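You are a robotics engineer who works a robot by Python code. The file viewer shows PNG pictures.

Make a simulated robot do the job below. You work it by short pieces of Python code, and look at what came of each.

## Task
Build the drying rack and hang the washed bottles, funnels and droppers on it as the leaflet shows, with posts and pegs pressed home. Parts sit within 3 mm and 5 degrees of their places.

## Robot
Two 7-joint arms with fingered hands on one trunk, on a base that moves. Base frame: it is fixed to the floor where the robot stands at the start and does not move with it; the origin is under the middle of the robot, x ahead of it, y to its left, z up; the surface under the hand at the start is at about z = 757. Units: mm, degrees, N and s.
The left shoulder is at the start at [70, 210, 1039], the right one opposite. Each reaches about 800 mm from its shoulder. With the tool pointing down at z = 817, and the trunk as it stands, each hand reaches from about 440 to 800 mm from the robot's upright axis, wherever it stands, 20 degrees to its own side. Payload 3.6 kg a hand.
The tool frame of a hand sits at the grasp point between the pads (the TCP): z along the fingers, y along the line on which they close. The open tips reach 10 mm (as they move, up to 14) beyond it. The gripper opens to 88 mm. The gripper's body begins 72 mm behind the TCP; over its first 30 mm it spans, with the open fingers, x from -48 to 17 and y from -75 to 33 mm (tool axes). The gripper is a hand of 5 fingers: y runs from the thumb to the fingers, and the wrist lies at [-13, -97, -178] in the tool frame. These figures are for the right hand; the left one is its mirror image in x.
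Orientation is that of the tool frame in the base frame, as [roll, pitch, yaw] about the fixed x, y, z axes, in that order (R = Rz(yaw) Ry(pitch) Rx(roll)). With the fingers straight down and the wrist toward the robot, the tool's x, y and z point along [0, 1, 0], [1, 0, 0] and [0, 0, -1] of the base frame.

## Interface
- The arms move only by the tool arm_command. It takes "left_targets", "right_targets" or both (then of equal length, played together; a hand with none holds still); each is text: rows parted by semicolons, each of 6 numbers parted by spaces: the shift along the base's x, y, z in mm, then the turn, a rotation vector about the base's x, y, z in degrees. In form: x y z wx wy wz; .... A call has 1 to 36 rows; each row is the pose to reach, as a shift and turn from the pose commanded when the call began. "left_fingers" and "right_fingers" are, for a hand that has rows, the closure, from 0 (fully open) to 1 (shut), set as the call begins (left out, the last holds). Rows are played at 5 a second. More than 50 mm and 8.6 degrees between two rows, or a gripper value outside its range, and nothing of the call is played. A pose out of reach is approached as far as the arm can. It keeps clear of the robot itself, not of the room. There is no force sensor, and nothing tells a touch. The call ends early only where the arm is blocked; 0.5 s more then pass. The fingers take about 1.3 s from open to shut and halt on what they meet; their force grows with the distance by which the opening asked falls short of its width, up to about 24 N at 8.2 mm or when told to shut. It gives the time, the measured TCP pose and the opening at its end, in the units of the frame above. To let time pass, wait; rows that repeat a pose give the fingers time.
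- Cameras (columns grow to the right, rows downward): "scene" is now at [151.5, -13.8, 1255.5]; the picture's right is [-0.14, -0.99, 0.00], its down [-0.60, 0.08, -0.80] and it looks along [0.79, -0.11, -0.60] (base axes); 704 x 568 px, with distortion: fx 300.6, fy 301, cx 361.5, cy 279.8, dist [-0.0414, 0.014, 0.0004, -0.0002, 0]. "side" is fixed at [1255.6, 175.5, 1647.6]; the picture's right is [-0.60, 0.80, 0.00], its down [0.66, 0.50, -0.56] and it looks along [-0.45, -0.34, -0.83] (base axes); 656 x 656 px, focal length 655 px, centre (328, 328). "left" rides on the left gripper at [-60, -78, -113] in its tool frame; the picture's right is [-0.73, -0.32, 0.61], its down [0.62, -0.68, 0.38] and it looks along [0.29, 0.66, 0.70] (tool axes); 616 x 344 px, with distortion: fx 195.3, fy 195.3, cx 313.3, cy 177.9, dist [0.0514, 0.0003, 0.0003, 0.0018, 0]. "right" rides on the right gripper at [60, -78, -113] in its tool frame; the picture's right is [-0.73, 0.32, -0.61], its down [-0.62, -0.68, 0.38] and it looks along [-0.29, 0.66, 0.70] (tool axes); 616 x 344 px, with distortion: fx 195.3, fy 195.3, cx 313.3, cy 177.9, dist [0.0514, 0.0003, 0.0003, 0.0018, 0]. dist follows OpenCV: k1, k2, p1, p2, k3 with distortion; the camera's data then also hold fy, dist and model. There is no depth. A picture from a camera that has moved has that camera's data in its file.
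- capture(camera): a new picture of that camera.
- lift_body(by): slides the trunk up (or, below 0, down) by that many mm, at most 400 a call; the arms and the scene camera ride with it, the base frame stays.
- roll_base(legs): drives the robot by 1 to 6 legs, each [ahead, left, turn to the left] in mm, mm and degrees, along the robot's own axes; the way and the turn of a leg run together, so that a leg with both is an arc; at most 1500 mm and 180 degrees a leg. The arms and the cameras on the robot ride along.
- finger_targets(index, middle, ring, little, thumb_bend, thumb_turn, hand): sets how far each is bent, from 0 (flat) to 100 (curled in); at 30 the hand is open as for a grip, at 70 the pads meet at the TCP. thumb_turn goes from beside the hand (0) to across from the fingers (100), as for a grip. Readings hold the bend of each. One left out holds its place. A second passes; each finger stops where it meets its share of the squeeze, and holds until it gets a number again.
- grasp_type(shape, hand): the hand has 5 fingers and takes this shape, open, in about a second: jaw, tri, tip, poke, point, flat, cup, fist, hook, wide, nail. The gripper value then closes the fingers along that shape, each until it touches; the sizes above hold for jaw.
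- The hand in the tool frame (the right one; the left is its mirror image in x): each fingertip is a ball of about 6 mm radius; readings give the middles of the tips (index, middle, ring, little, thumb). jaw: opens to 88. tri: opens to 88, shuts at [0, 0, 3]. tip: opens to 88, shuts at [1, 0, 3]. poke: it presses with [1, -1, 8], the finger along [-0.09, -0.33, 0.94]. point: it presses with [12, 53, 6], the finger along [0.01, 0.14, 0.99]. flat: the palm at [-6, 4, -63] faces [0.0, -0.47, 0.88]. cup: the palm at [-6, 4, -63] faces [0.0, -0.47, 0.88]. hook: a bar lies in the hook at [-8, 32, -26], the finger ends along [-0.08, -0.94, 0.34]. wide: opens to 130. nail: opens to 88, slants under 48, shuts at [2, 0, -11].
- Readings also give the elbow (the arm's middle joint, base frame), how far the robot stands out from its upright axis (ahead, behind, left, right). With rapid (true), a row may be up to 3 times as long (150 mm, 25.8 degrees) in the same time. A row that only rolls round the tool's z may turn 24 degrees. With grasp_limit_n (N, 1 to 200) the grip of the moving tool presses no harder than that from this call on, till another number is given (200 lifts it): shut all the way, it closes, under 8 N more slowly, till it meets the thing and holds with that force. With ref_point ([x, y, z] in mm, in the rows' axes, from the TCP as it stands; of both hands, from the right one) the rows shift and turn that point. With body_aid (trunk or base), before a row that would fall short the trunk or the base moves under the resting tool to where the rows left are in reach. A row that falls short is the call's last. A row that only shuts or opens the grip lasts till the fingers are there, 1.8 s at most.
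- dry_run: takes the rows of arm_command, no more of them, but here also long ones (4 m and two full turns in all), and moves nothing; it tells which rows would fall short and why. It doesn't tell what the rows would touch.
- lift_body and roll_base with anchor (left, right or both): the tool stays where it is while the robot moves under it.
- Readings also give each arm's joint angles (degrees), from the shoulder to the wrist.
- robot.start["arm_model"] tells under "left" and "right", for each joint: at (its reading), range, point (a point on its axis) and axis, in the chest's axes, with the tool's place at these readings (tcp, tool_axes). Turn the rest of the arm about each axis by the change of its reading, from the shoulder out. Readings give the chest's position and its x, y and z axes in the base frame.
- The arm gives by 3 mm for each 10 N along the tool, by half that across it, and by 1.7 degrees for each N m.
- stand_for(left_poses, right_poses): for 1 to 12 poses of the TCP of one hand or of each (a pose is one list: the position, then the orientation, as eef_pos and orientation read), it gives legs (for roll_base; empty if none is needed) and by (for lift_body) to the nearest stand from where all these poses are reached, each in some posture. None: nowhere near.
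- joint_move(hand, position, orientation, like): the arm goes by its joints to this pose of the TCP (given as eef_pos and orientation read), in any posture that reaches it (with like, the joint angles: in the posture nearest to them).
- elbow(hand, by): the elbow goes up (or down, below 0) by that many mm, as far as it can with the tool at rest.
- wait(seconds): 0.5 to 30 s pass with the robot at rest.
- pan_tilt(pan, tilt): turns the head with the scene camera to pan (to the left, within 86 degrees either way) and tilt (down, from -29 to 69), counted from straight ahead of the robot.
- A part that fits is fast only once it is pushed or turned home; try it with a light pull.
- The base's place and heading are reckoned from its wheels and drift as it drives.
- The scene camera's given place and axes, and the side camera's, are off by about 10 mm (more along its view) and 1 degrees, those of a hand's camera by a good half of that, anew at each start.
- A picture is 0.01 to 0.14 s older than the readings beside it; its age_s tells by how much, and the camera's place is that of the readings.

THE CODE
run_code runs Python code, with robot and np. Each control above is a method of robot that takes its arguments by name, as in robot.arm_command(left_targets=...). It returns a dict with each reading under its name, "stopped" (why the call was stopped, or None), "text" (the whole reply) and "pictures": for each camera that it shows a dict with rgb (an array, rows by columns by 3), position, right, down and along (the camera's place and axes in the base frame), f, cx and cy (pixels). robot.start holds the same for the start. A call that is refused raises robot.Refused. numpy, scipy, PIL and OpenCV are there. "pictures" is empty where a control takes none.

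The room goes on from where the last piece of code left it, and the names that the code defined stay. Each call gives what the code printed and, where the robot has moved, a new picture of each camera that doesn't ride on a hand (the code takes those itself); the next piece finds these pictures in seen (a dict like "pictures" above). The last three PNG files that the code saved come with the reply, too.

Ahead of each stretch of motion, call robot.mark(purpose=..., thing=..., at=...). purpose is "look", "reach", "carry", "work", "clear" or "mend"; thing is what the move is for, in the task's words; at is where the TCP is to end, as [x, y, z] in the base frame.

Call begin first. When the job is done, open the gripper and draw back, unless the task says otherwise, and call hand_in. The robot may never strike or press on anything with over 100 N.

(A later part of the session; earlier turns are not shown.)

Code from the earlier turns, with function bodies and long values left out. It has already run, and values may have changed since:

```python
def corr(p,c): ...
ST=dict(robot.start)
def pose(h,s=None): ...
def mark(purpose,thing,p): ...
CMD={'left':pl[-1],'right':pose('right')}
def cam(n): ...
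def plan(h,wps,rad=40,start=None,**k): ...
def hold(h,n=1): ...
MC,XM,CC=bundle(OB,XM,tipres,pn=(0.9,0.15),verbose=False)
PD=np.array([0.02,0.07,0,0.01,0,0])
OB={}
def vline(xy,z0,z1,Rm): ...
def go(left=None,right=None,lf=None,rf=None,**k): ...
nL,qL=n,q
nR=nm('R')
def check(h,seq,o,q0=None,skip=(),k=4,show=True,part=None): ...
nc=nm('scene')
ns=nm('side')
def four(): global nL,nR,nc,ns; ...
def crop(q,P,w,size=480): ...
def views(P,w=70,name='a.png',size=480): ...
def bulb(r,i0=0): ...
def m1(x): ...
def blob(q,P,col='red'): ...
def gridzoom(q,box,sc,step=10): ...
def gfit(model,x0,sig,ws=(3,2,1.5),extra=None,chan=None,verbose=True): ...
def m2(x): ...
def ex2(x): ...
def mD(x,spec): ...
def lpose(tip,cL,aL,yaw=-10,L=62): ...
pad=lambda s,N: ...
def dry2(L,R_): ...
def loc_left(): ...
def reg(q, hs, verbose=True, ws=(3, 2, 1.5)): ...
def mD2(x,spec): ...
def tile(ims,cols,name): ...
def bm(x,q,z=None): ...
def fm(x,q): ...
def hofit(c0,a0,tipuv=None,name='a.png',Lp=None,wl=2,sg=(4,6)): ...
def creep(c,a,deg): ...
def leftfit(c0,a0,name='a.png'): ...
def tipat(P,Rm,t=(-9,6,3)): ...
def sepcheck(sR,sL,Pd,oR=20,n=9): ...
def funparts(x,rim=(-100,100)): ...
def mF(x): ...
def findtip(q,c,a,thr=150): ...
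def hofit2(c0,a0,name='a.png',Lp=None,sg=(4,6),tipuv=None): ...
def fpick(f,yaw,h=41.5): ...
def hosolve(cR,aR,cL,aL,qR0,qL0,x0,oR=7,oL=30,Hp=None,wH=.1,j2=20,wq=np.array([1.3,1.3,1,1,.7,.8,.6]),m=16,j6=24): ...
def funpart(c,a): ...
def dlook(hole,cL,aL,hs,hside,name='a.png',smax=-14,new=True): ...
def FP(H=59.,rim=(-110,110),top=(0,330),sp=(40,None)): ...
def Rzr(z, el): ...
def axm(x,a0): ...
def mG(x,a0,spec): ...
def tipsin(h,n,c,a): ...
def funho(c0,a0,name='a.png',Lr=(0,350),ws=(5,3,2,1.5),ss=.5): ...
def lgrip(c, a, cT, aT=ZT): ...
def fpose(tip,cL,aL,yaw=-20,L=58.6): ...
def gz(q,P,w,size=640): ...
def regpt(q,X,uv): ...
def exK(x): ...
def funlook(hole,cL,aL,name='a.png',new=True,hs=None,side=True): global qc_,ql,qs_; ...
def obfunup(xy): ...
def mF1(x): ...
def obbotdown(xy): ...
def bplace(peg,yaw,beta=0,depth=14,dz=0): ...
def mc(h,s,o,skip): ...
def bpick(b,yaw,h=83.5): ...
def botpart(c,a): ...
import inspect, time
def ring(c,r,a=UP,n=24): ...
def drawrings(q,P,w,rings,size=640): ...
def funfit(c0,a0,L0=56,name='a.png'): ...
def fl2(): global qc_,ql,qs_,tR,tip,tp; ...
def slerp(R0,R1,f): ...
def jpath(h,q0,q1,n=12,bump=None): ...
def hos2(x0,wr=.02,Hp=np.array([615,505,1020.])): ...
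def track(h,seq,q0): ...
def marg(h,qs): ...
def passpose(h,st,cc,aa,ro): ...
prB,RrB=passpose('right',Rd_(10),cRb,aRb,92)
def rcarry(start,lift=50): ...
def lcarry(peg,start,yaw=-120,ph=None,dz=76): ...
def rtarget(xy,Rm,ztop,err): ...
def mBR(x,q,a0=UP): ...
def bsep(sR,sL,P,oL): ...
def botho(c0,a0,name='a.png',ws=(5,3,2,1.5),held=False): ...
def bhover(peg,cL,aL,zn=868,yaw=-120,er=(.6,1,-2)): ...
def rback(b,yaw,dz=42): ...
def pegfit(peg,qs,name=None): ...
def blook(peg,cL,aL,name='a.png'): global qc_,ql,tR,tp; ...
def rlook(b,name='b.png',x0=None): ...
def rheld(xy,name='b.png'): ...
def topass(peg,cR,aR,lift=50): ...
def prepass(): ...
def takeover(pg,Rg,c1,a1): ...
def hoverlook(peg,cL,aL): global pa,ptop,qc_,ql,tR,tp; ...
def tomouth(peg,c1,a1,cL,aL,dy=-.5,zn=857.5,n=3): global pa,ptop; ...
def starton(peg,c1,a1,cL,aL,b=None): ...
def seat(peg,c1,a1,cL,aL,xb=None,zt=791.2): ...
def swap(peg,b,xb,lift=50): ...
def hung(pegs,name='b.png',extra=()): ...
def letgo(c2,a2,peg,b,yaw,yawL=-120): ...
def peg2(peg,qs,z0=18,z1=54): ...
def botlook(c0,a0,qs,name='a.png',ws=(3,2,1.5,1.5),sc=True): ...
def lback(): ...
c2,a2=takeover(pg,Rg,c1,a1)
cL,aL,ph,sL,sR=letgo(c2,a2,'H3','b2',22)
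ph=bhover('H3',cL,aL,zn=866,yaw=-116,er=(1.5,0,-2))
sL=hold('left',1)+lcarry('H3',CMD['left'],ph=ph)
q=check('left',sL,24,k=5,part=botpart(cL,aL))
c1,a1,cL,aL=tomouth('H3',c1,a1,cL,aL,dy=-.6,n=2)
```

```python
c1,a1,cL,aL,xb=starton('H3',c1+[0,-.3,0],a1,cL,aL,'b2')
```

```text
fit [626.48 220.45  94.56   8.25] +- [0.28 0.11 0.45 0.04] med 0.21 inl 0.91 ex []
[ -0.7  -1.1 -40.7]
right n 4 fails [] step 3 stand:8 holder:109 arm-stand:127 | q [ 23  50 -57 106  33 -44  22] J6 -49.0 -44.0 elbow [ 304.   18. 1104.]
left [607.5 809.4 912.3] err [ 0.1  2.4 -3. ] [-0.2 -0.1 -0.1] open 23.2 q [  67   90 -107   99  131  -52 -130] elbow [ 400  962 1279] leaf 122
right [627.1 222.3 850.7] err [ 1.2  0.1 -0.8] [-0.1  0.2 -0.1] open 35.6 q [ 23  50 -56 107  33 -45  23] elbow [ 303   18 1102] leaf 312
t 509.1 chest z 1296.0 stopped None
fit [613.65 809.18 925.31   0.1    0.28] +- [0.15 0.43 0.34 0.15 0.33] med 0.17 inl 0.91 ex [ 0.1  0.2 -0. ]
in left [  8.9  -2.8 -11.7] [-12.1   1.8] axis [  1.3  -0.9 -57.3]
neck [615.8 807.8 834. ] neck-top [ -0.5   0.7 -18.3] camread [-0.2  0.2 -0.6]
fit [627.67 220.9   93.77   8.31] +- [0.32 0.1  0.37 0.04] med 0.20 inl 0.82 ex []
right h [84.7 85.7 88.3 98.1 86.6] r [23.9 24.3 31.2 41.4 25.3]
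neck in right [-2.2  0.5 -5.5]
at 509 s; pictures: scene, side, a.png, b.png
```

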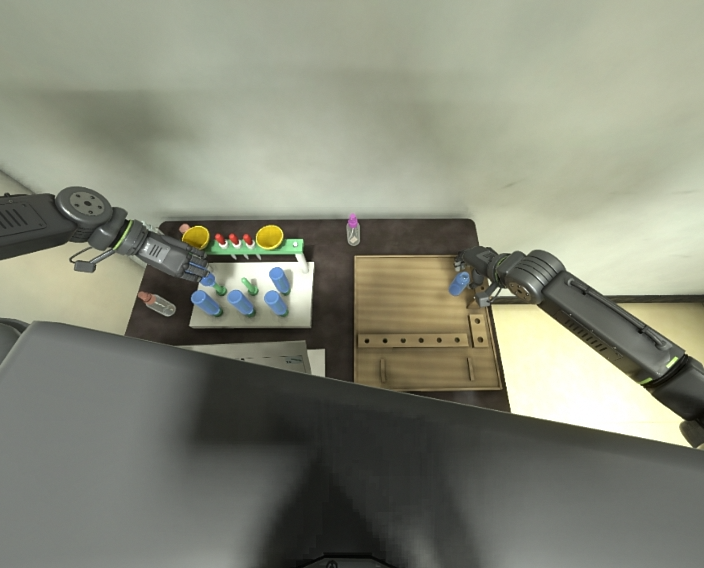

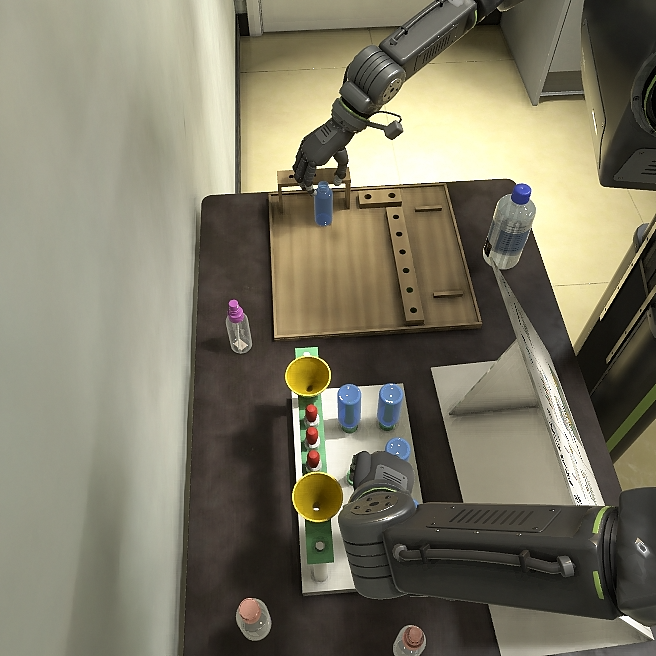

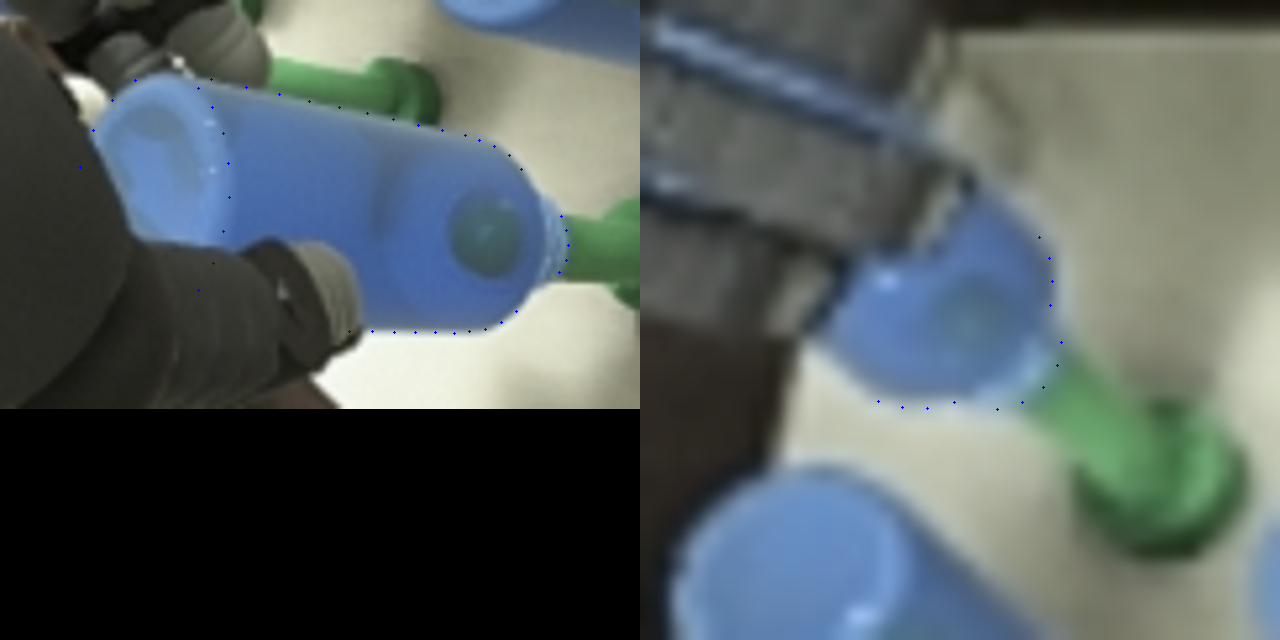

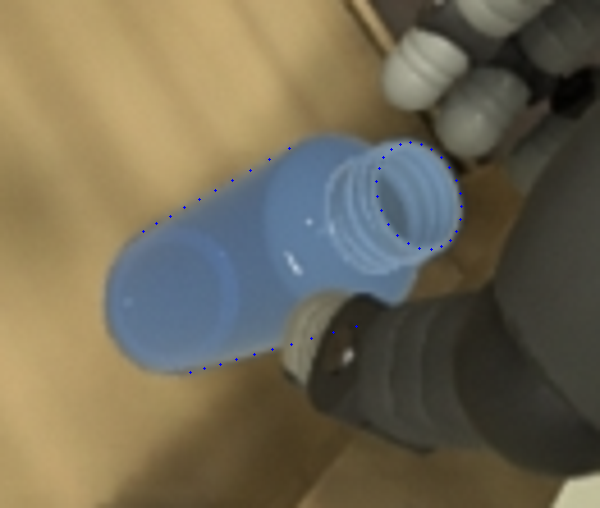

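```python
check('right',[pose('right')],10,k=2,skip=('b2',))
c1,a1,cL,aL=seat('H3',c1+[0,-.4,.6],a1,cL,aL,None,zt=789.3)
```

```text
right n 1 fails [] step 1 stand:5 holder:119 | q [ 23  49 -57 106  33 -44  22] J6 -44.0 -44.0 elbow [ 305.   20. 1103.]
[  0.4  -0.2 -45.3]
left n 5 fails [] step 3 bG3:8 F2:18 rail:23 | q [  63   84 -110   93  136  -47 -137] J6 -51.0 -47.0 elbow [ 426.  954. 1261.]
left [606.8 808.5 868.1] err [-0.9  1.6 -1.8] [-0.2 -0.1 -0.1] open 22.6 q [  62   84 -109   93  137  -47 -138] elbow [ 424  951 1259] leaf 104
t 510.7 chest z 1296.0 stopped None
fit [614.14 808.18 881.45  -0.03  -0.19] +- [0.14 0.38 0.33 0.14 0.29] med 0.19 inl 0.86 ex [-0.1 -0.7  0. ]
in left [  8.9  -3.7 -12.7] [-12.   2.] axis [  1.3  -1.1 -57.3]
neck [616.2 806.4 790.2] neck-top [ -0.   -0.7 -62.1] camread [ 0.8 -0.8 -1.2]
at 511 s; pictures: scene, side, a.png
```

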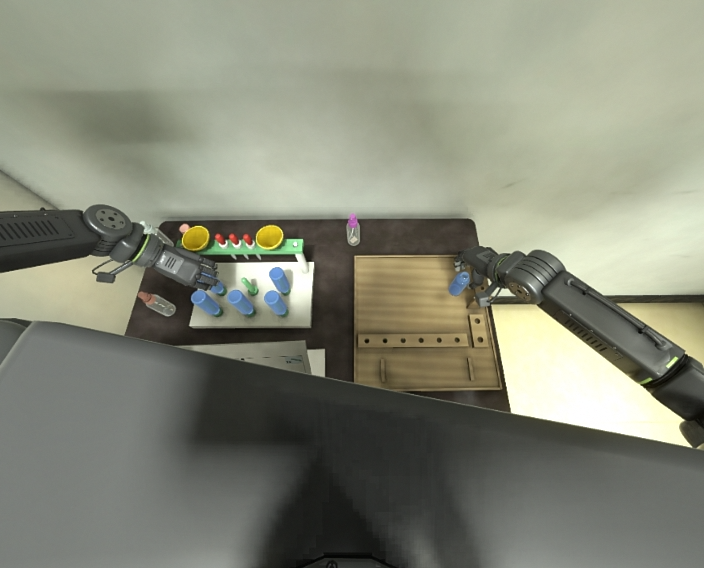

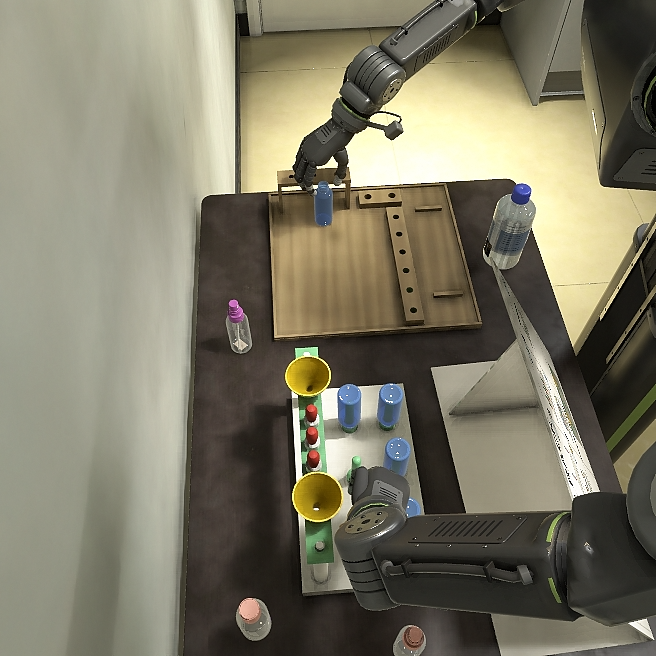

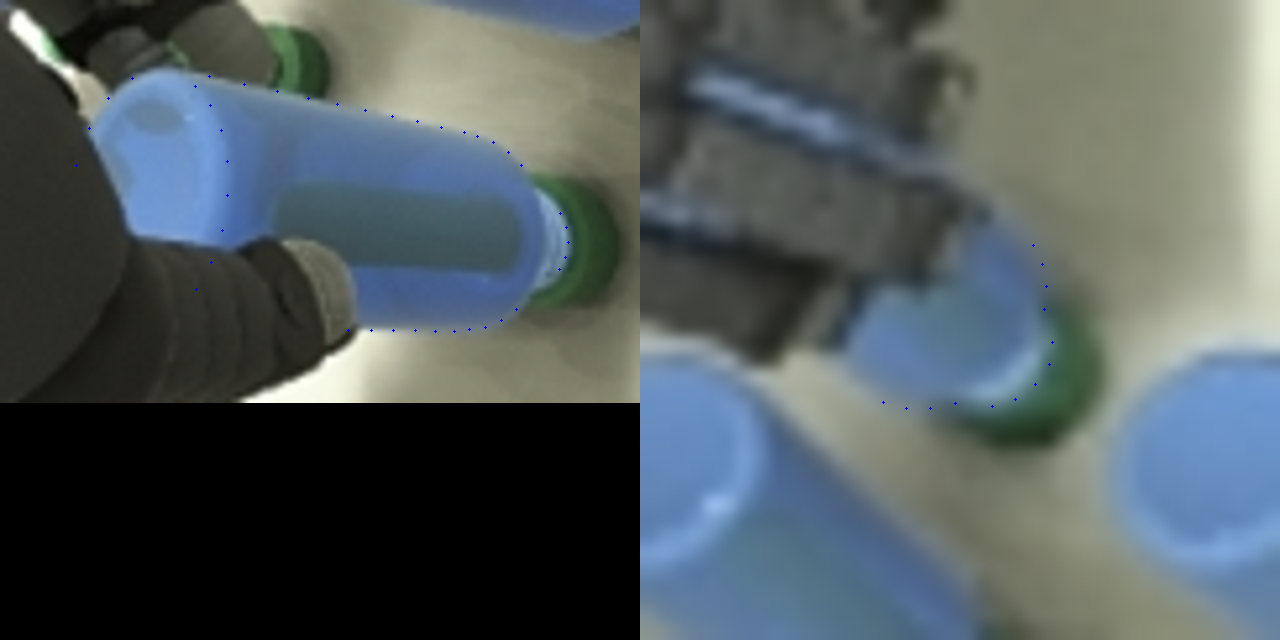

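```python
four()
print(pose('left')[0],ST['left_opening'],pose('right')[0],ST['right_opening'])
print(CMD['left'][0],CMD['right'][0],[k for k in OB if k.startswith('b')],xb)
tile([gz(cam(nL),XM['H3']+[0,0,55],70,600),gz(cam(nR),np.r_[xb[:2],830],60,600)],2,'a.png')
```

```text
[606.8 808.5 868.1] 22.6 [627.1 222.1 850.8] 35.6
[607.7 806.9 869.9] [625.9 222.2 851.5] ['b2', 'bG1', 'bG2', 'bG3', 'bH1'] [627.7 220.9  93.8   8.3]
at 511 s; pictures: a.png
```

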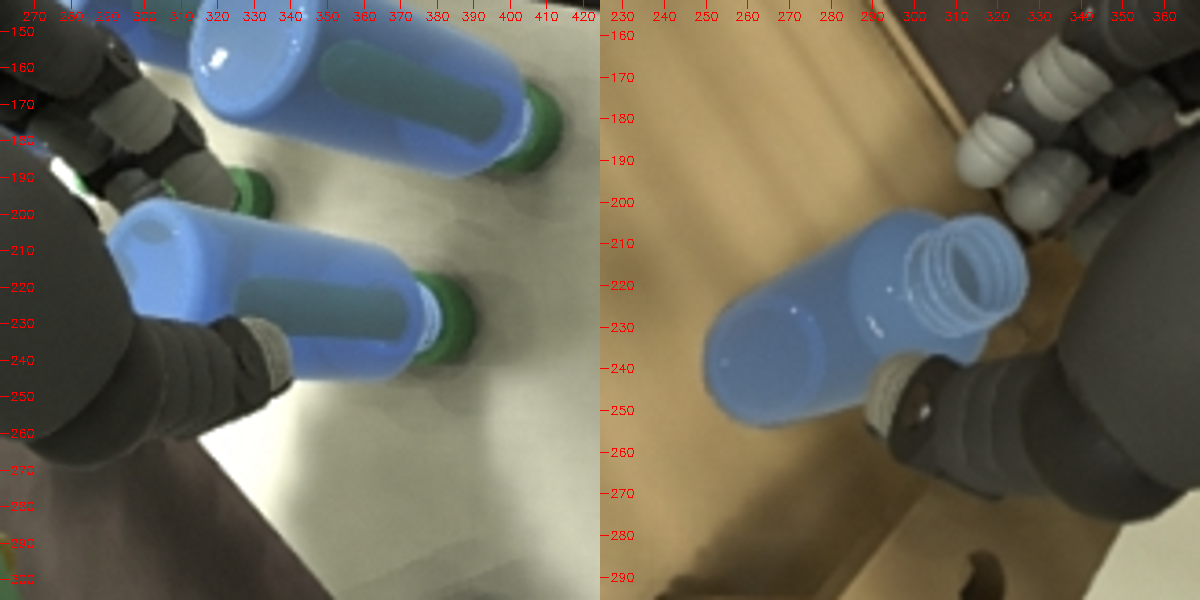

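```python
cR,aR,sL,sR=swap('H3','b2',xb)
check('left',sL,48,k=6);dry2(sL,sR)
```

```text
left [606.8 808.4 868.2] err [-1.   1.5 -1.7] [-0.2 -0.1 -0.1] open 48.7 q [  62   84 -109   93  137  -47 -138] elbow [ 424  951 1259] leaf 104
right [627.1 221.6 850.4] err [ 1.1 -0.6 -1.1] [-0.1  0.2 -0.1] open 14.1 q [ 23  50 -56 107  33 -44  23] elbow [ 306   16 1101] leaf 313
t 512.7 chest z 1296.0 stopped None
fit [627.97 219.2  766.32  -0.37   0.82] +- [0.31 0.15 0.45 0.19 0.12] med 0.42 inl 0.73 ex []
in right [-3.5  0.6 85.4] [  1.   -0.1 -57.3] [[5.4, 11.3, 2.9], [-10.9, 13.3, 3.3], [-22.3, 6.8, -0.4], [-36.5, 9.4, -10.7], [0.7, -13.8, 1.7]] (array([-4.2,  0.1]), np.float64(14.768463850339174))
left n 25 fails [] step 14 bH3:5 bG3:13 H3:24 F2:24 | q [  77   72 -101  126   83  -32   88] J6 -59.0 -31.0 elbow [ 489.  923. 1263.]
right n 23 fails [] step 6 part-stand:4 stand:14 part-holder:98 arm-water:109 | q [ -1  31 -37 115  77 -31 100] J6 -58.0 -31.0 elbow [ 239.  106. 1025.]
[114, 91, 70, 52, 38, 29, 25, 24]
left n 25 fails [] step 14 bH3:5 bG3:13 H3:24 F2:24 bG2:27 rail:28 | q [  77   72 -101  126   83  -32   88] J6 -59.0 -31.0 elbow [ 489.  923. 1263.]
DRY: every row is in reach
at 513 s; pictures: scene, side, b.png, a.png
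```

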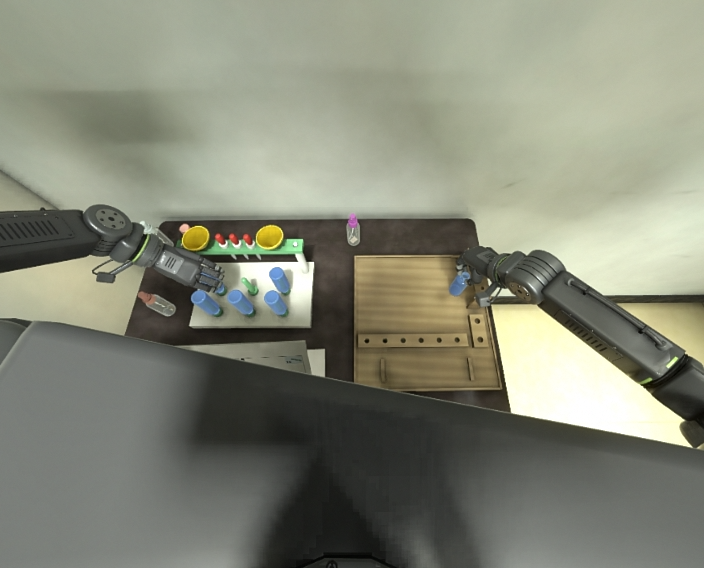

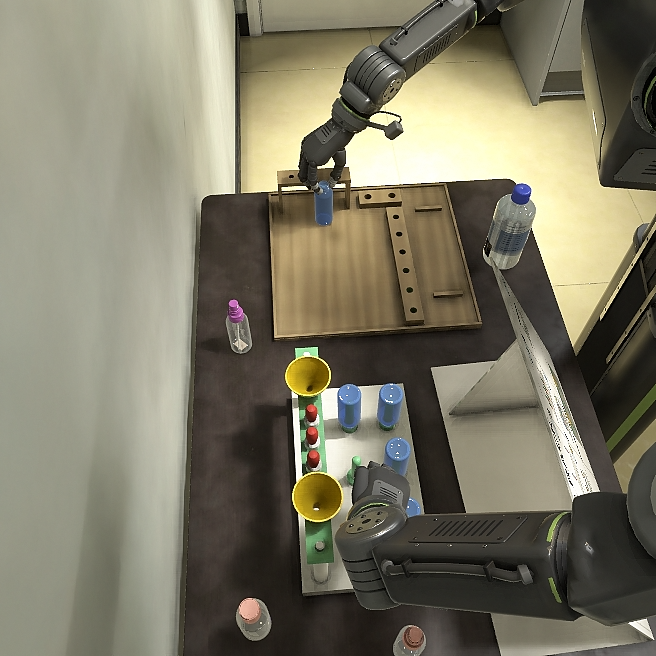

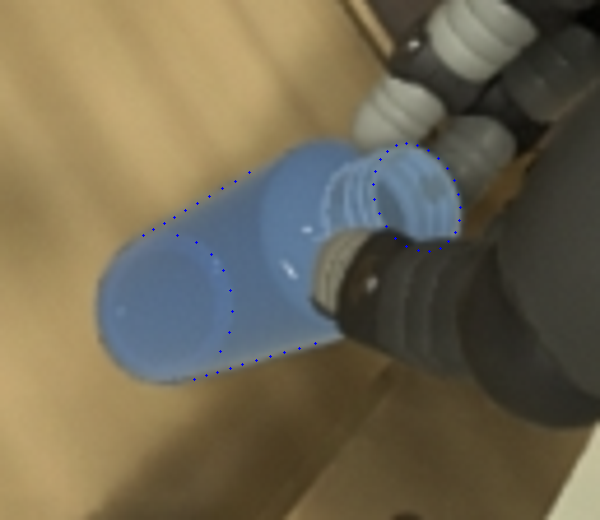

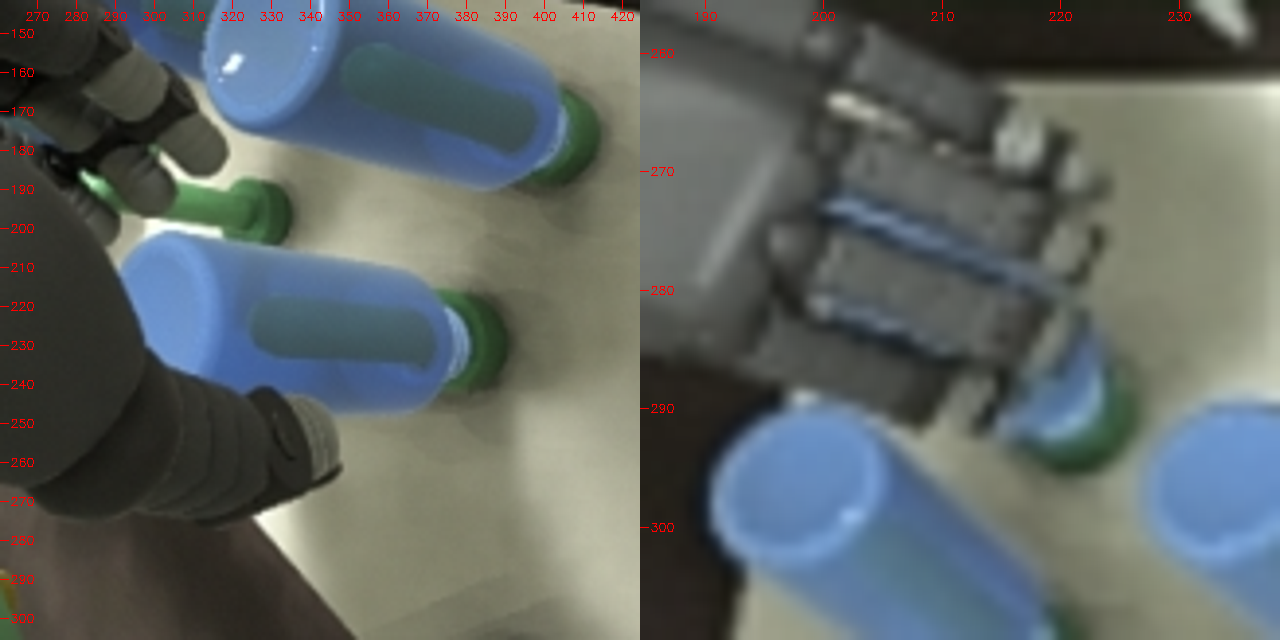

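```python
for i in range(3):
    time.sleep(.4);r=robot.capture(camera='right');print(r.get('right_opening'),r.get('right_fingertips'),r.get('right_bend'))
four();cR,aR=rheld(xb[:2])
tile([gz(corr(cam(ns),PD),np.r_[xb[:2],845],45,640),gz(cam(nc),np.r_[xb[:2],845],45,640)],2,'a.png')
```

```text
None None None
None None None
None None None
fit [627.98 219.17 766.3   -0.36   0.85] +- [0.31 0.15 0.45 0.19 0.12] med 0.43 inl 0.69 ex []
in right [-3.5  0.6 85.4] [  1.   -0.1 -57.3] [[5.4, 11.3, 2.9], [-10.9, 13.3, 3.3], [-22.3, 6.8, -0.4], [-36.5, 9.4, -10.7], [0.7, -13.8, 1.7]] (array([-4.2,  0.1]), np.float64(14.768463850339174))
at 513 s; pictures: b.png, a.png
```

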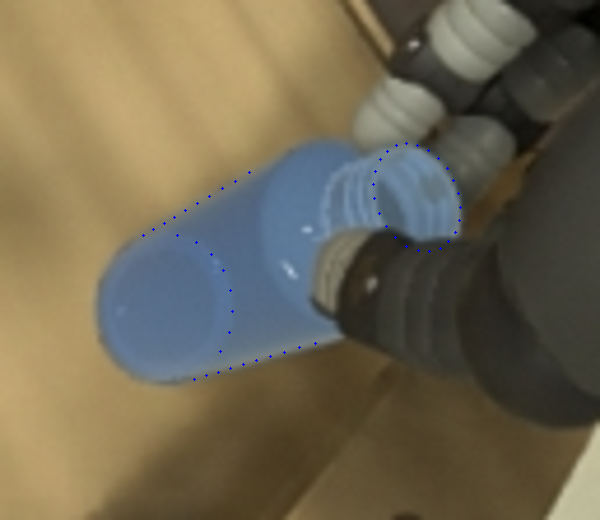

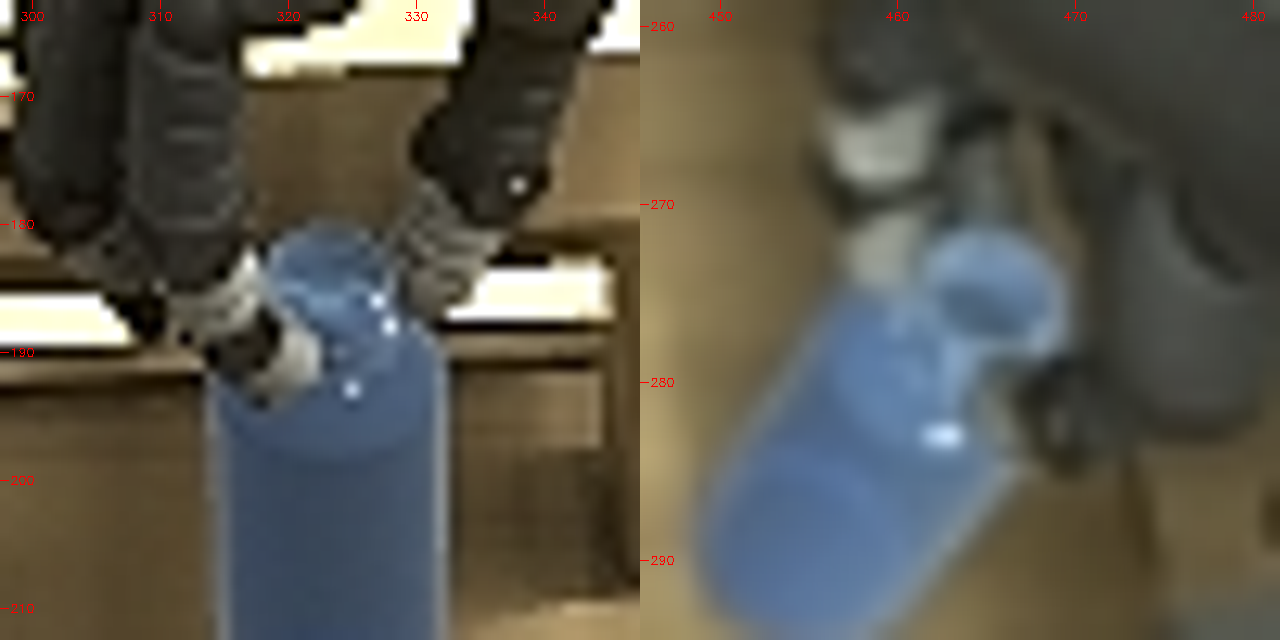

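```python
p0,R0=CMD['right']
sR=hold('right',2)+plan('right',[(p0+[0,5,50],R0),(np.r_[(p0[:2]*.6+prB[:2]*.4),985],slerp(R0,RrB,.4)),(prB,RrB)],rad=40)
check('right',sR,12,k=3,part=botpart(cR,aR));print(bsep(sR,sL,botpart(cR,aR),50)[-6:])
mark('carry','bottle',prB)
go(sL,sR,rf=1,grasp_limit_n=11)
print(ST['right_fingertips'])
cLb=np.array([3.,-.3,-12.5]);aLb=np.array([-np.sin(np.radians(10)),0,np.cos(np.radians(10))])
c1,a1,pg,Rg=prepass()
hung(['H3','G3'])
```

```text
right n 25 fails [] step 5 part-stand:3 stand:6 part-holder:98 | q [ -1  31 -36 115  77 -31 100] J6 -58.0 -31.0 elbow [ 239.  107. 1025.]
[93, 71, 51, 35, 27, 24]
left [ 631.   526.  1034.1] err [ 1.   0.5 -2.8] [-0.1  0.  -0. ] open 48.7 q [  75   73 -100  126   83  -32   88] elbow [ 487  924 1262] leaf 170
right [599.8 422.6 998. ] err [ 0.3 -1.4  0.2] [-0.1 -0.2  0.1] open 12.5 q [ -1  31 -36 115  77 -31 100] elbow [ 239  103 1022] leaf 226
t 518.2 chest z 1297.0 stopped None
[[4.9, 11.6, 3.3], [-9.9, 12.0, 2.7], [-23.2, 5.5, 0.3], [-35.5, 8.0, -9.6], [-0.4, -11.3, 1.6]]
fit [ 621.37  503.66 1024.72    0.77   -0.49   -0.      0.     -0.94   -2.01    0.02    0.09] +- [0.11 0.24 0.46 0.22 0.13] med 0.11 inl 0.98 ex []
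R665 in tool [-2.2  1.  85.9] [0.2 0.3]
L664 in tool [-4.2 -1.7 24.8] [-14.1   2.2]
move [-12.7 -33.6 -12.1] [-2.3 -0.8  4. ]
H3 neck-peg [1.3 0.3] L 86.0 lean [0.2 0.3]
G3 neck-peg [1.2 1.1] L 86.7 lean [1.6 0. ]
at 518 s; pictures: scene, side, a.png, b.png
```

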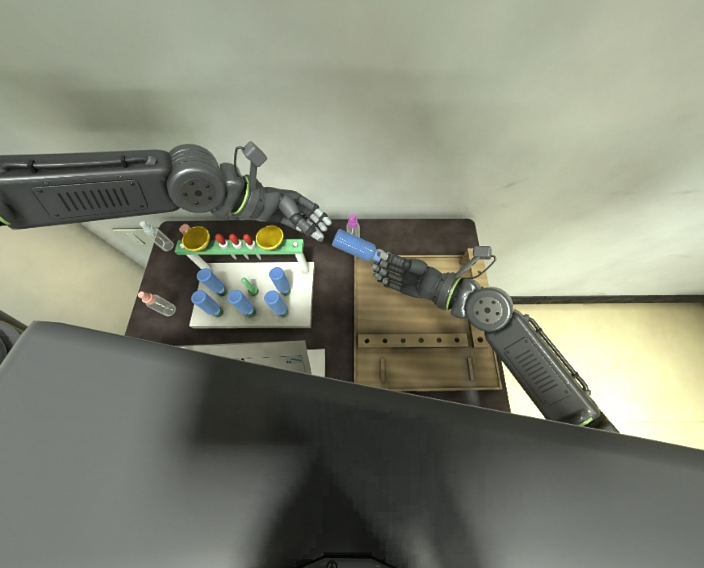

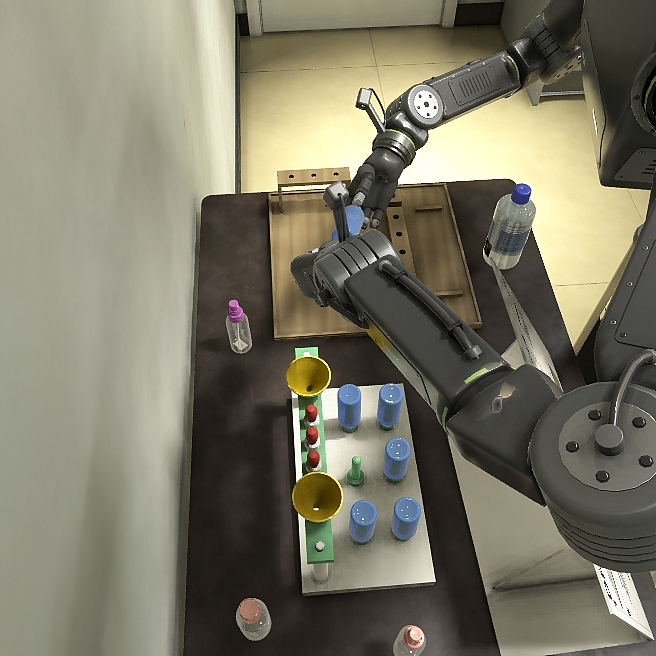

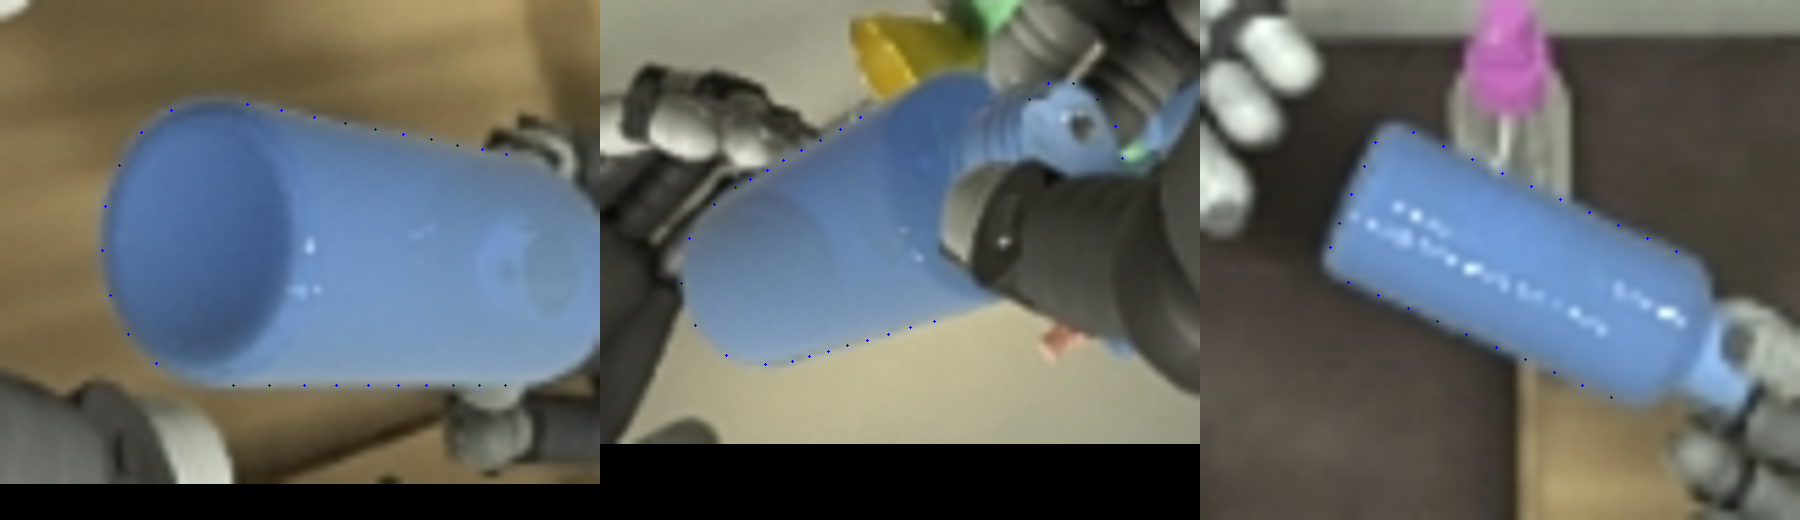

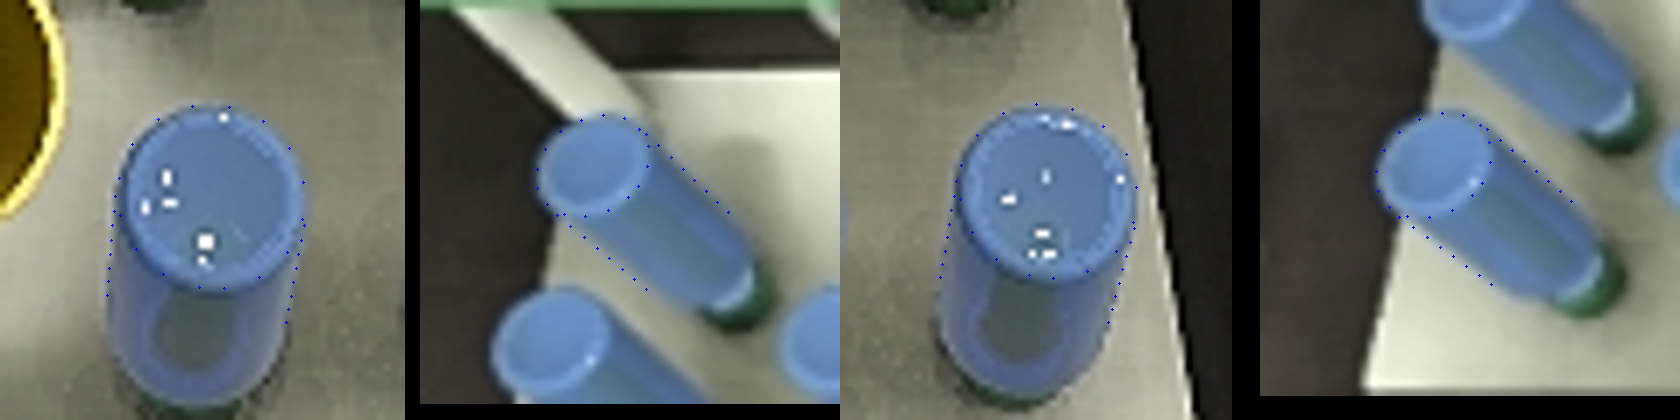

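```python
c2,a2=takeover(pg,Rg,c1,a1)
```

```text
left [ 618.4  493.4 1022.3] err [ 1.1  1.5 -2.5] [0.1 0.  0. ] open 48.7 q [  72   68 -101  130   60  -29  112] elbow [ 505  911 1247] leaf 140
t 519.5 chest z 1296.0 stopped None
base in left [  3.5   2.1 -10.3]
[15.1 11.7  7.5 -4.8 13.1] [28.3 28.9 35.1 44.1 32.5]
left [ 619.4  492.8 1021.9] err [ 2.1  1.  -2.9] [0.2 0.1 0. ] open 24.9 q [  72   68 -101  130   60  -28  112] elbow [ 505  911 1247] leaf 140
t 520.9 chest z 1296.0 stopped None
[[-5.8, 18.2, 3.9], [9.2, 17.9, 3.2], [22.2, 12.1, 0.0], [35.9, 14.0, -10.3], [0.5, -21.5, 2.6]] (array([ 1.3, -1. ]), np.float64(20.496130605777868))
fit [ 619.58  504.4  1024.86   -0.33   -0.1     0.      0.     -0.36   -0.41   -1.06    0.76] +- [0.13 0.23 0.5  0.22 0.15] med 0.17 inl 0.88 ex []
R673 in tool [-3.7  0.2 86.3] [0.2 0. ]
L672 in tool [  3.   -1.  -11.5] [-10.3  -0.4]
left h [16.6 13.2  7.8 -4.8 14.5] r [20.2 20.9 24.7 35.8 20.4]
at 521 s; pictures: scene, side, a.png
```

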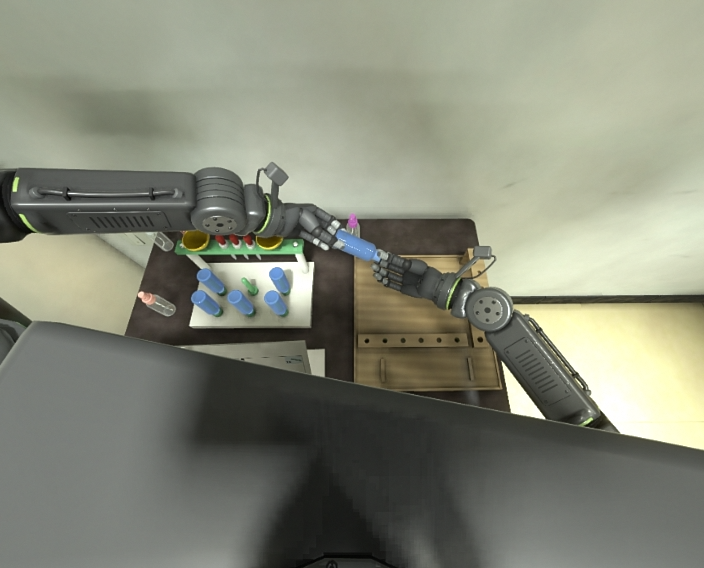

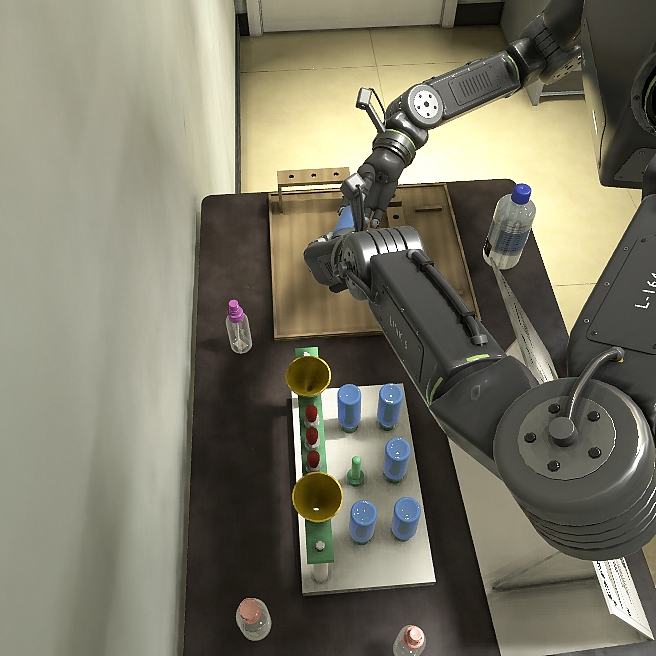

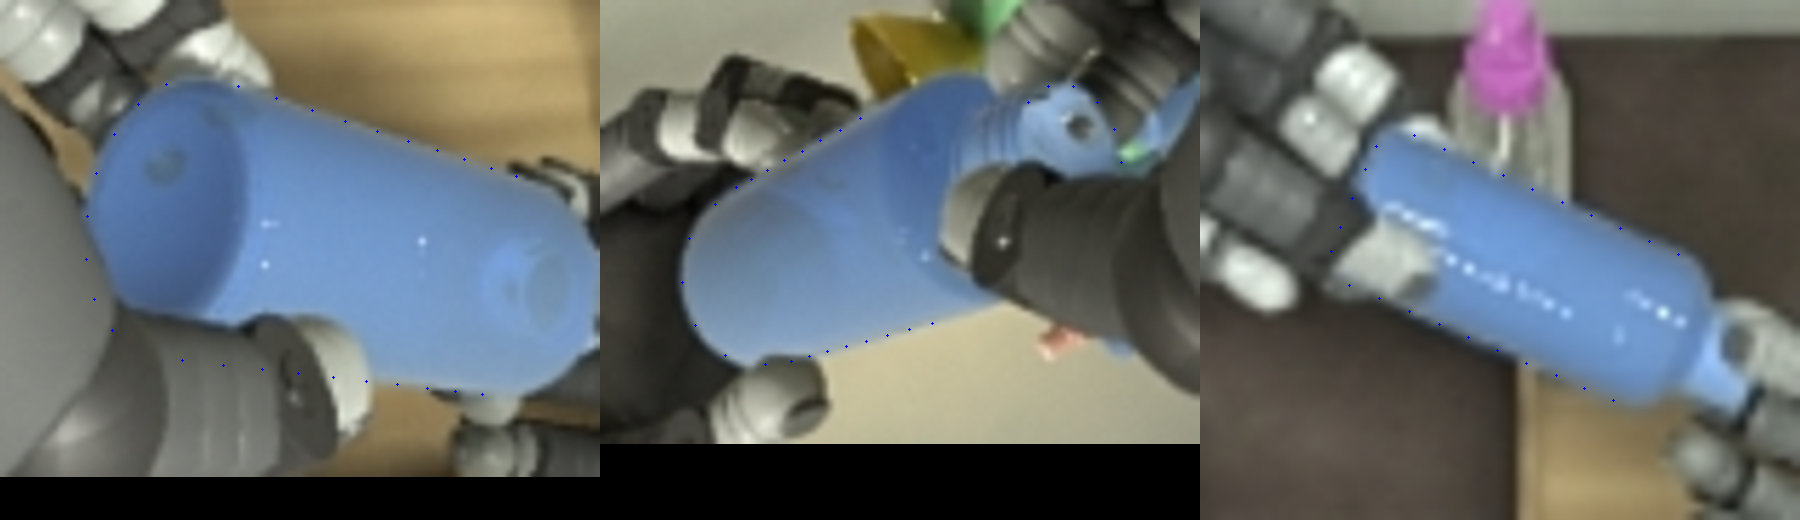

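```python
cL,aL,ph,sL,_=letgo(c2,a2,'H2',None,0)
for yaw in (-112,-116,-120):
    ph=bhover('H2',cL,aL,zn=866,yaw=yaw,er=(0,.5,-2))
    q=track('left',lcarry('H2',CMD['left'],ph=ph),ST['left_joint angles'])[0][-1]
    for o in (24,48): print(yaw,o,end=' ');check('left',vline(ph[0],ph[0][2],ph[0][2]-78,ph[1]),o,q0=q,k=5,skip=('H2',))
ph=bhover('H2',cL,aL,zn=866,yaw=-116,er=(0,.5,-2))
sL=hold('left',1)+lcarry('H2',CMD['left'],ph=ph);check('left',sL,24,k=5,part=botpart(cL,aL))
p0,R0=CMD['right'];pend=p0-R0[:,2]*70+[0,0,25]
sR=plan('right',[(p0-R0[:,2]*35,R0),(pend,R0)],rad=20);check('right',sR,88,k=3)
sepcheck(sR,sL,botpart(cL,aL),34,6);dry2(sL,sR)
```

```text
right [599.6 422.4 998. ] err [ 0.2 -1.6  0.2] [-0.1 -0.2  0.2] open 33.9 q [ -1  31 -36 115  77 -31 100] elbow [ 238  104 1028] leaf 226
t 522.3 chest z 1296.0 stopped None
fit [ 618.58  505.06 1024.65   -0.57    0.27   -0.      0.     -0.13   -0.21   -1.3     0.65] +- [0.12 0.23 0.48 0.23 0.14] med 0.20 inl 0.91 ex []
R677 in tool [-5.  -0.  86.6] [ 0.7 -0.3]
L676 in tool [  3.9  -1.7 -11.5] [-10.9  -0.4]
23.8 [[-5.8, 18.2, 3.9], [8.4, 18.0, 3.3], [23.6, 11.0, -0.4], [36.0, 12.9, -10.2], [1.3, -22.8, 3.5]]
left n 25 fails [] step 17 part-H2:7 part-rail:22 part-bG2:26 D1:27 | q [  66   83  -97  107  121  -57 -108] J6 -60.0 -24.0 elbow [ 436.  950. 1267.]
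-112 24 left n 8 fails [] step 2 rail:12 F1:15 bH1:17 bG2:18 D1:18 | q [  61   77 -104   99  126  -42 -113] J6 -51.0 -42.0 elbow [ 457.  937. 1242.]
-112 48 left n 8 fails [] step 2 bH1:10 F1:13 rail:16 D2:19 bG2:21 | q [  61   77 -104   99  126  -42 -113] J6 -51.0 -42.0 elbow [ 457.  937. 1242.]
-116 24 left n 8 fails [] step 2 rail:14 bG2:15 F1:17 bH1:17 D2:19 | q [  60   76 -102   98  125  -46 -115] J6 -54.0 -46.0 elbow [ 460.  935. 1239.]
-116 48 left n 8 fails [] step 2 bH1:10 F1:16 bG2:18 D2:19 rail:19 | q [  60   76 -102   98  125  -46 -115] J6 -54.0 -46.0 elbow [ 460.  935. 1239.]
-120 24 left n 8 fails [] step 2 bG2:12 rail:16 bH1:17 D2:19 F1:19 | q [  59   75 -101   97  124  -49 -117] J6 -57.0 -49.0 elbow [ 463.  933. 1236.]
-120 48 left n 8 fails [] step 2 bH1:11 bG2:15 D2:19 F1:20 rail:21 | q [  59   75 -101   97  124  -49 -117] J6 -57.0 -49.0 elbow [ 463.  933. 1236.]
left n 25 fails [] step 16 part-H2:7 part-rail:24 part-bG2:24 D1:26 F1:29 | q [  67   84  -99  109  121  -54 -105] J6 -57.0 -24.0 elbow [ 431.  953. 1270.]
right n 5 fails [] step 6 arm-water:110 arm-stand:134 stand:142 | q [ -6  41 -29 117  95 -32  87] J6 -32.0 -31.0 elbow [ 210.   66. 1054.]
5/63 21/88 56/126 76/145 93/157 104/165 
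DRY: every row is in reach
at 522 s; pictures: scene, side, a.png
```

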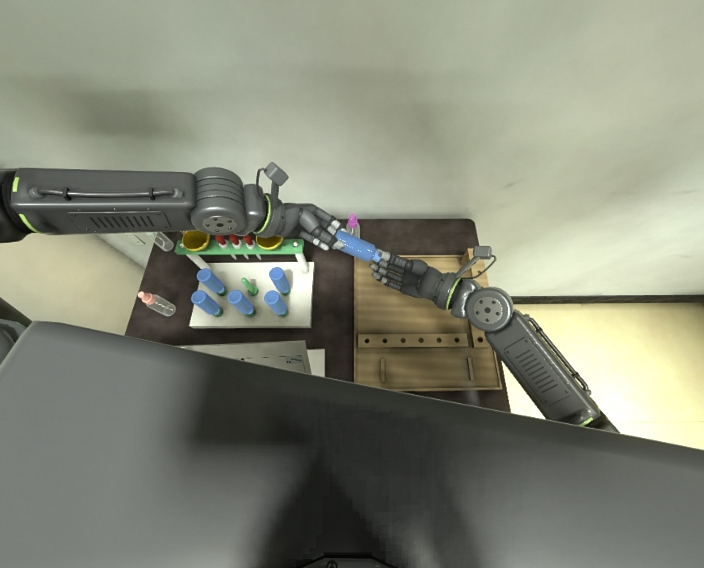

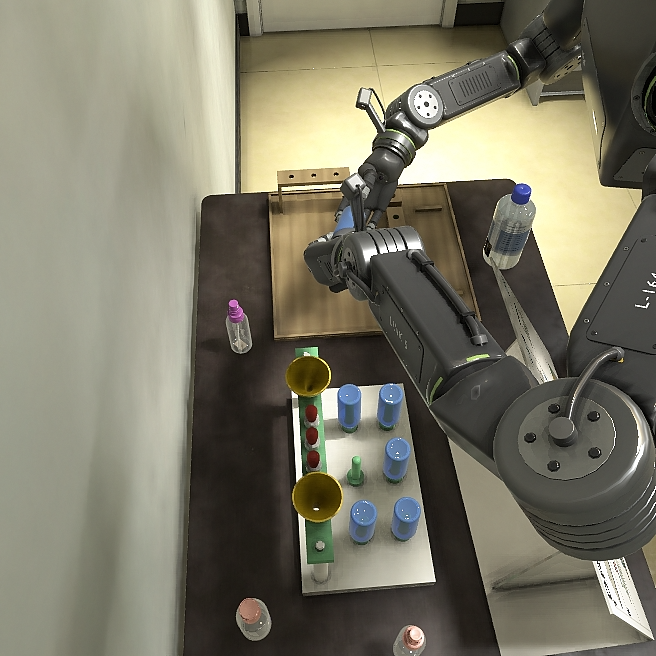

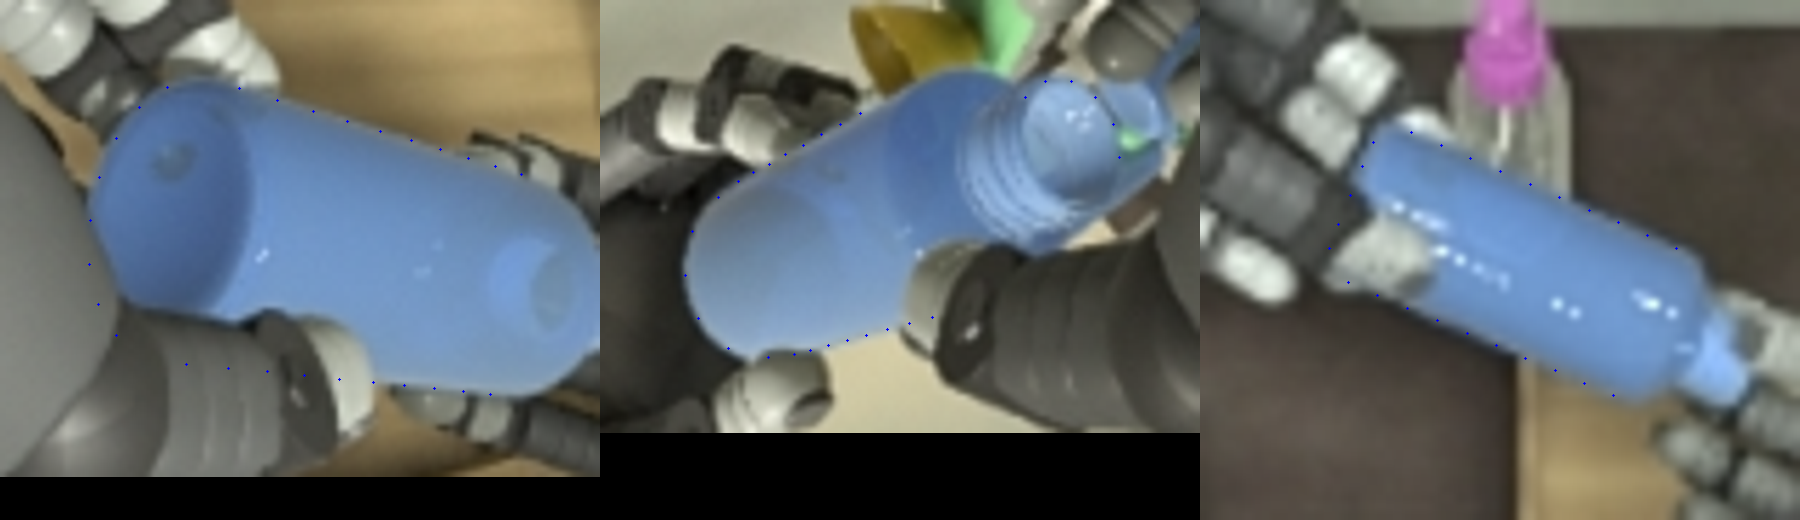

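```python
mark('carry','bottle',ph[0])
go(sL,sR,rf=0)
c1,a1,cL,aL=hoverlook('H2',cL,aL)
```

```text
left [614.5 724.5 944.6] err [-0.1 -0.  -2.4] [-0.  0. -0.] open 23.7 q [  60   85  -92  109  121  -54 -105] elbow [ 429  952 1268] leaf 148
right [ 580.1  360.5 1000.4] err [ 0.  -0.3  0.4] [-0.1 -0.2  0.2] open 86.0 q [ -7  41 -29 118  94 -32  87] elbow [ 210   65 1054] leaf 285
t 527.9 chest z 1296.0 stopped None
[[-3.9, 16.8, 3.4], [8.8, 16.8, 2.8], [23.6, 11.0, -0.4], [36.0, 12.9, -10.2], [-1.0, -21.9, 3.2]] (array([ 2.5, -2.2]), np.float64(20.016738587870833))
fit [617.08 728.12  63.7    0.91  -0.31] +- [0.22 0.24 0.01 0.35 0.47] med 0.20 inl 0.79 ex []
H2 base [617.1 728.1] top [618.  727.7 852.3] lean [ 0.9 -0.4]
fit [615.54 729.04 957.35  -0.43  -2.14] +- [0.11 0.31 0.32 0.14 0.23] med 0.22 inl 0.95 ex [ 1.2 -1.4  0.1]
in left [  2.3  -3.5 -12.6] [-6.8  1.6] axis [  0.1  -2.2 -57.3]
neck [615.7 725.5 866.1] neck-top [-2.3 -2.2 13.8] camread [-1.   1.6 -0.1]
at 528 s; pictures: scene, side, b.png, a.png
```

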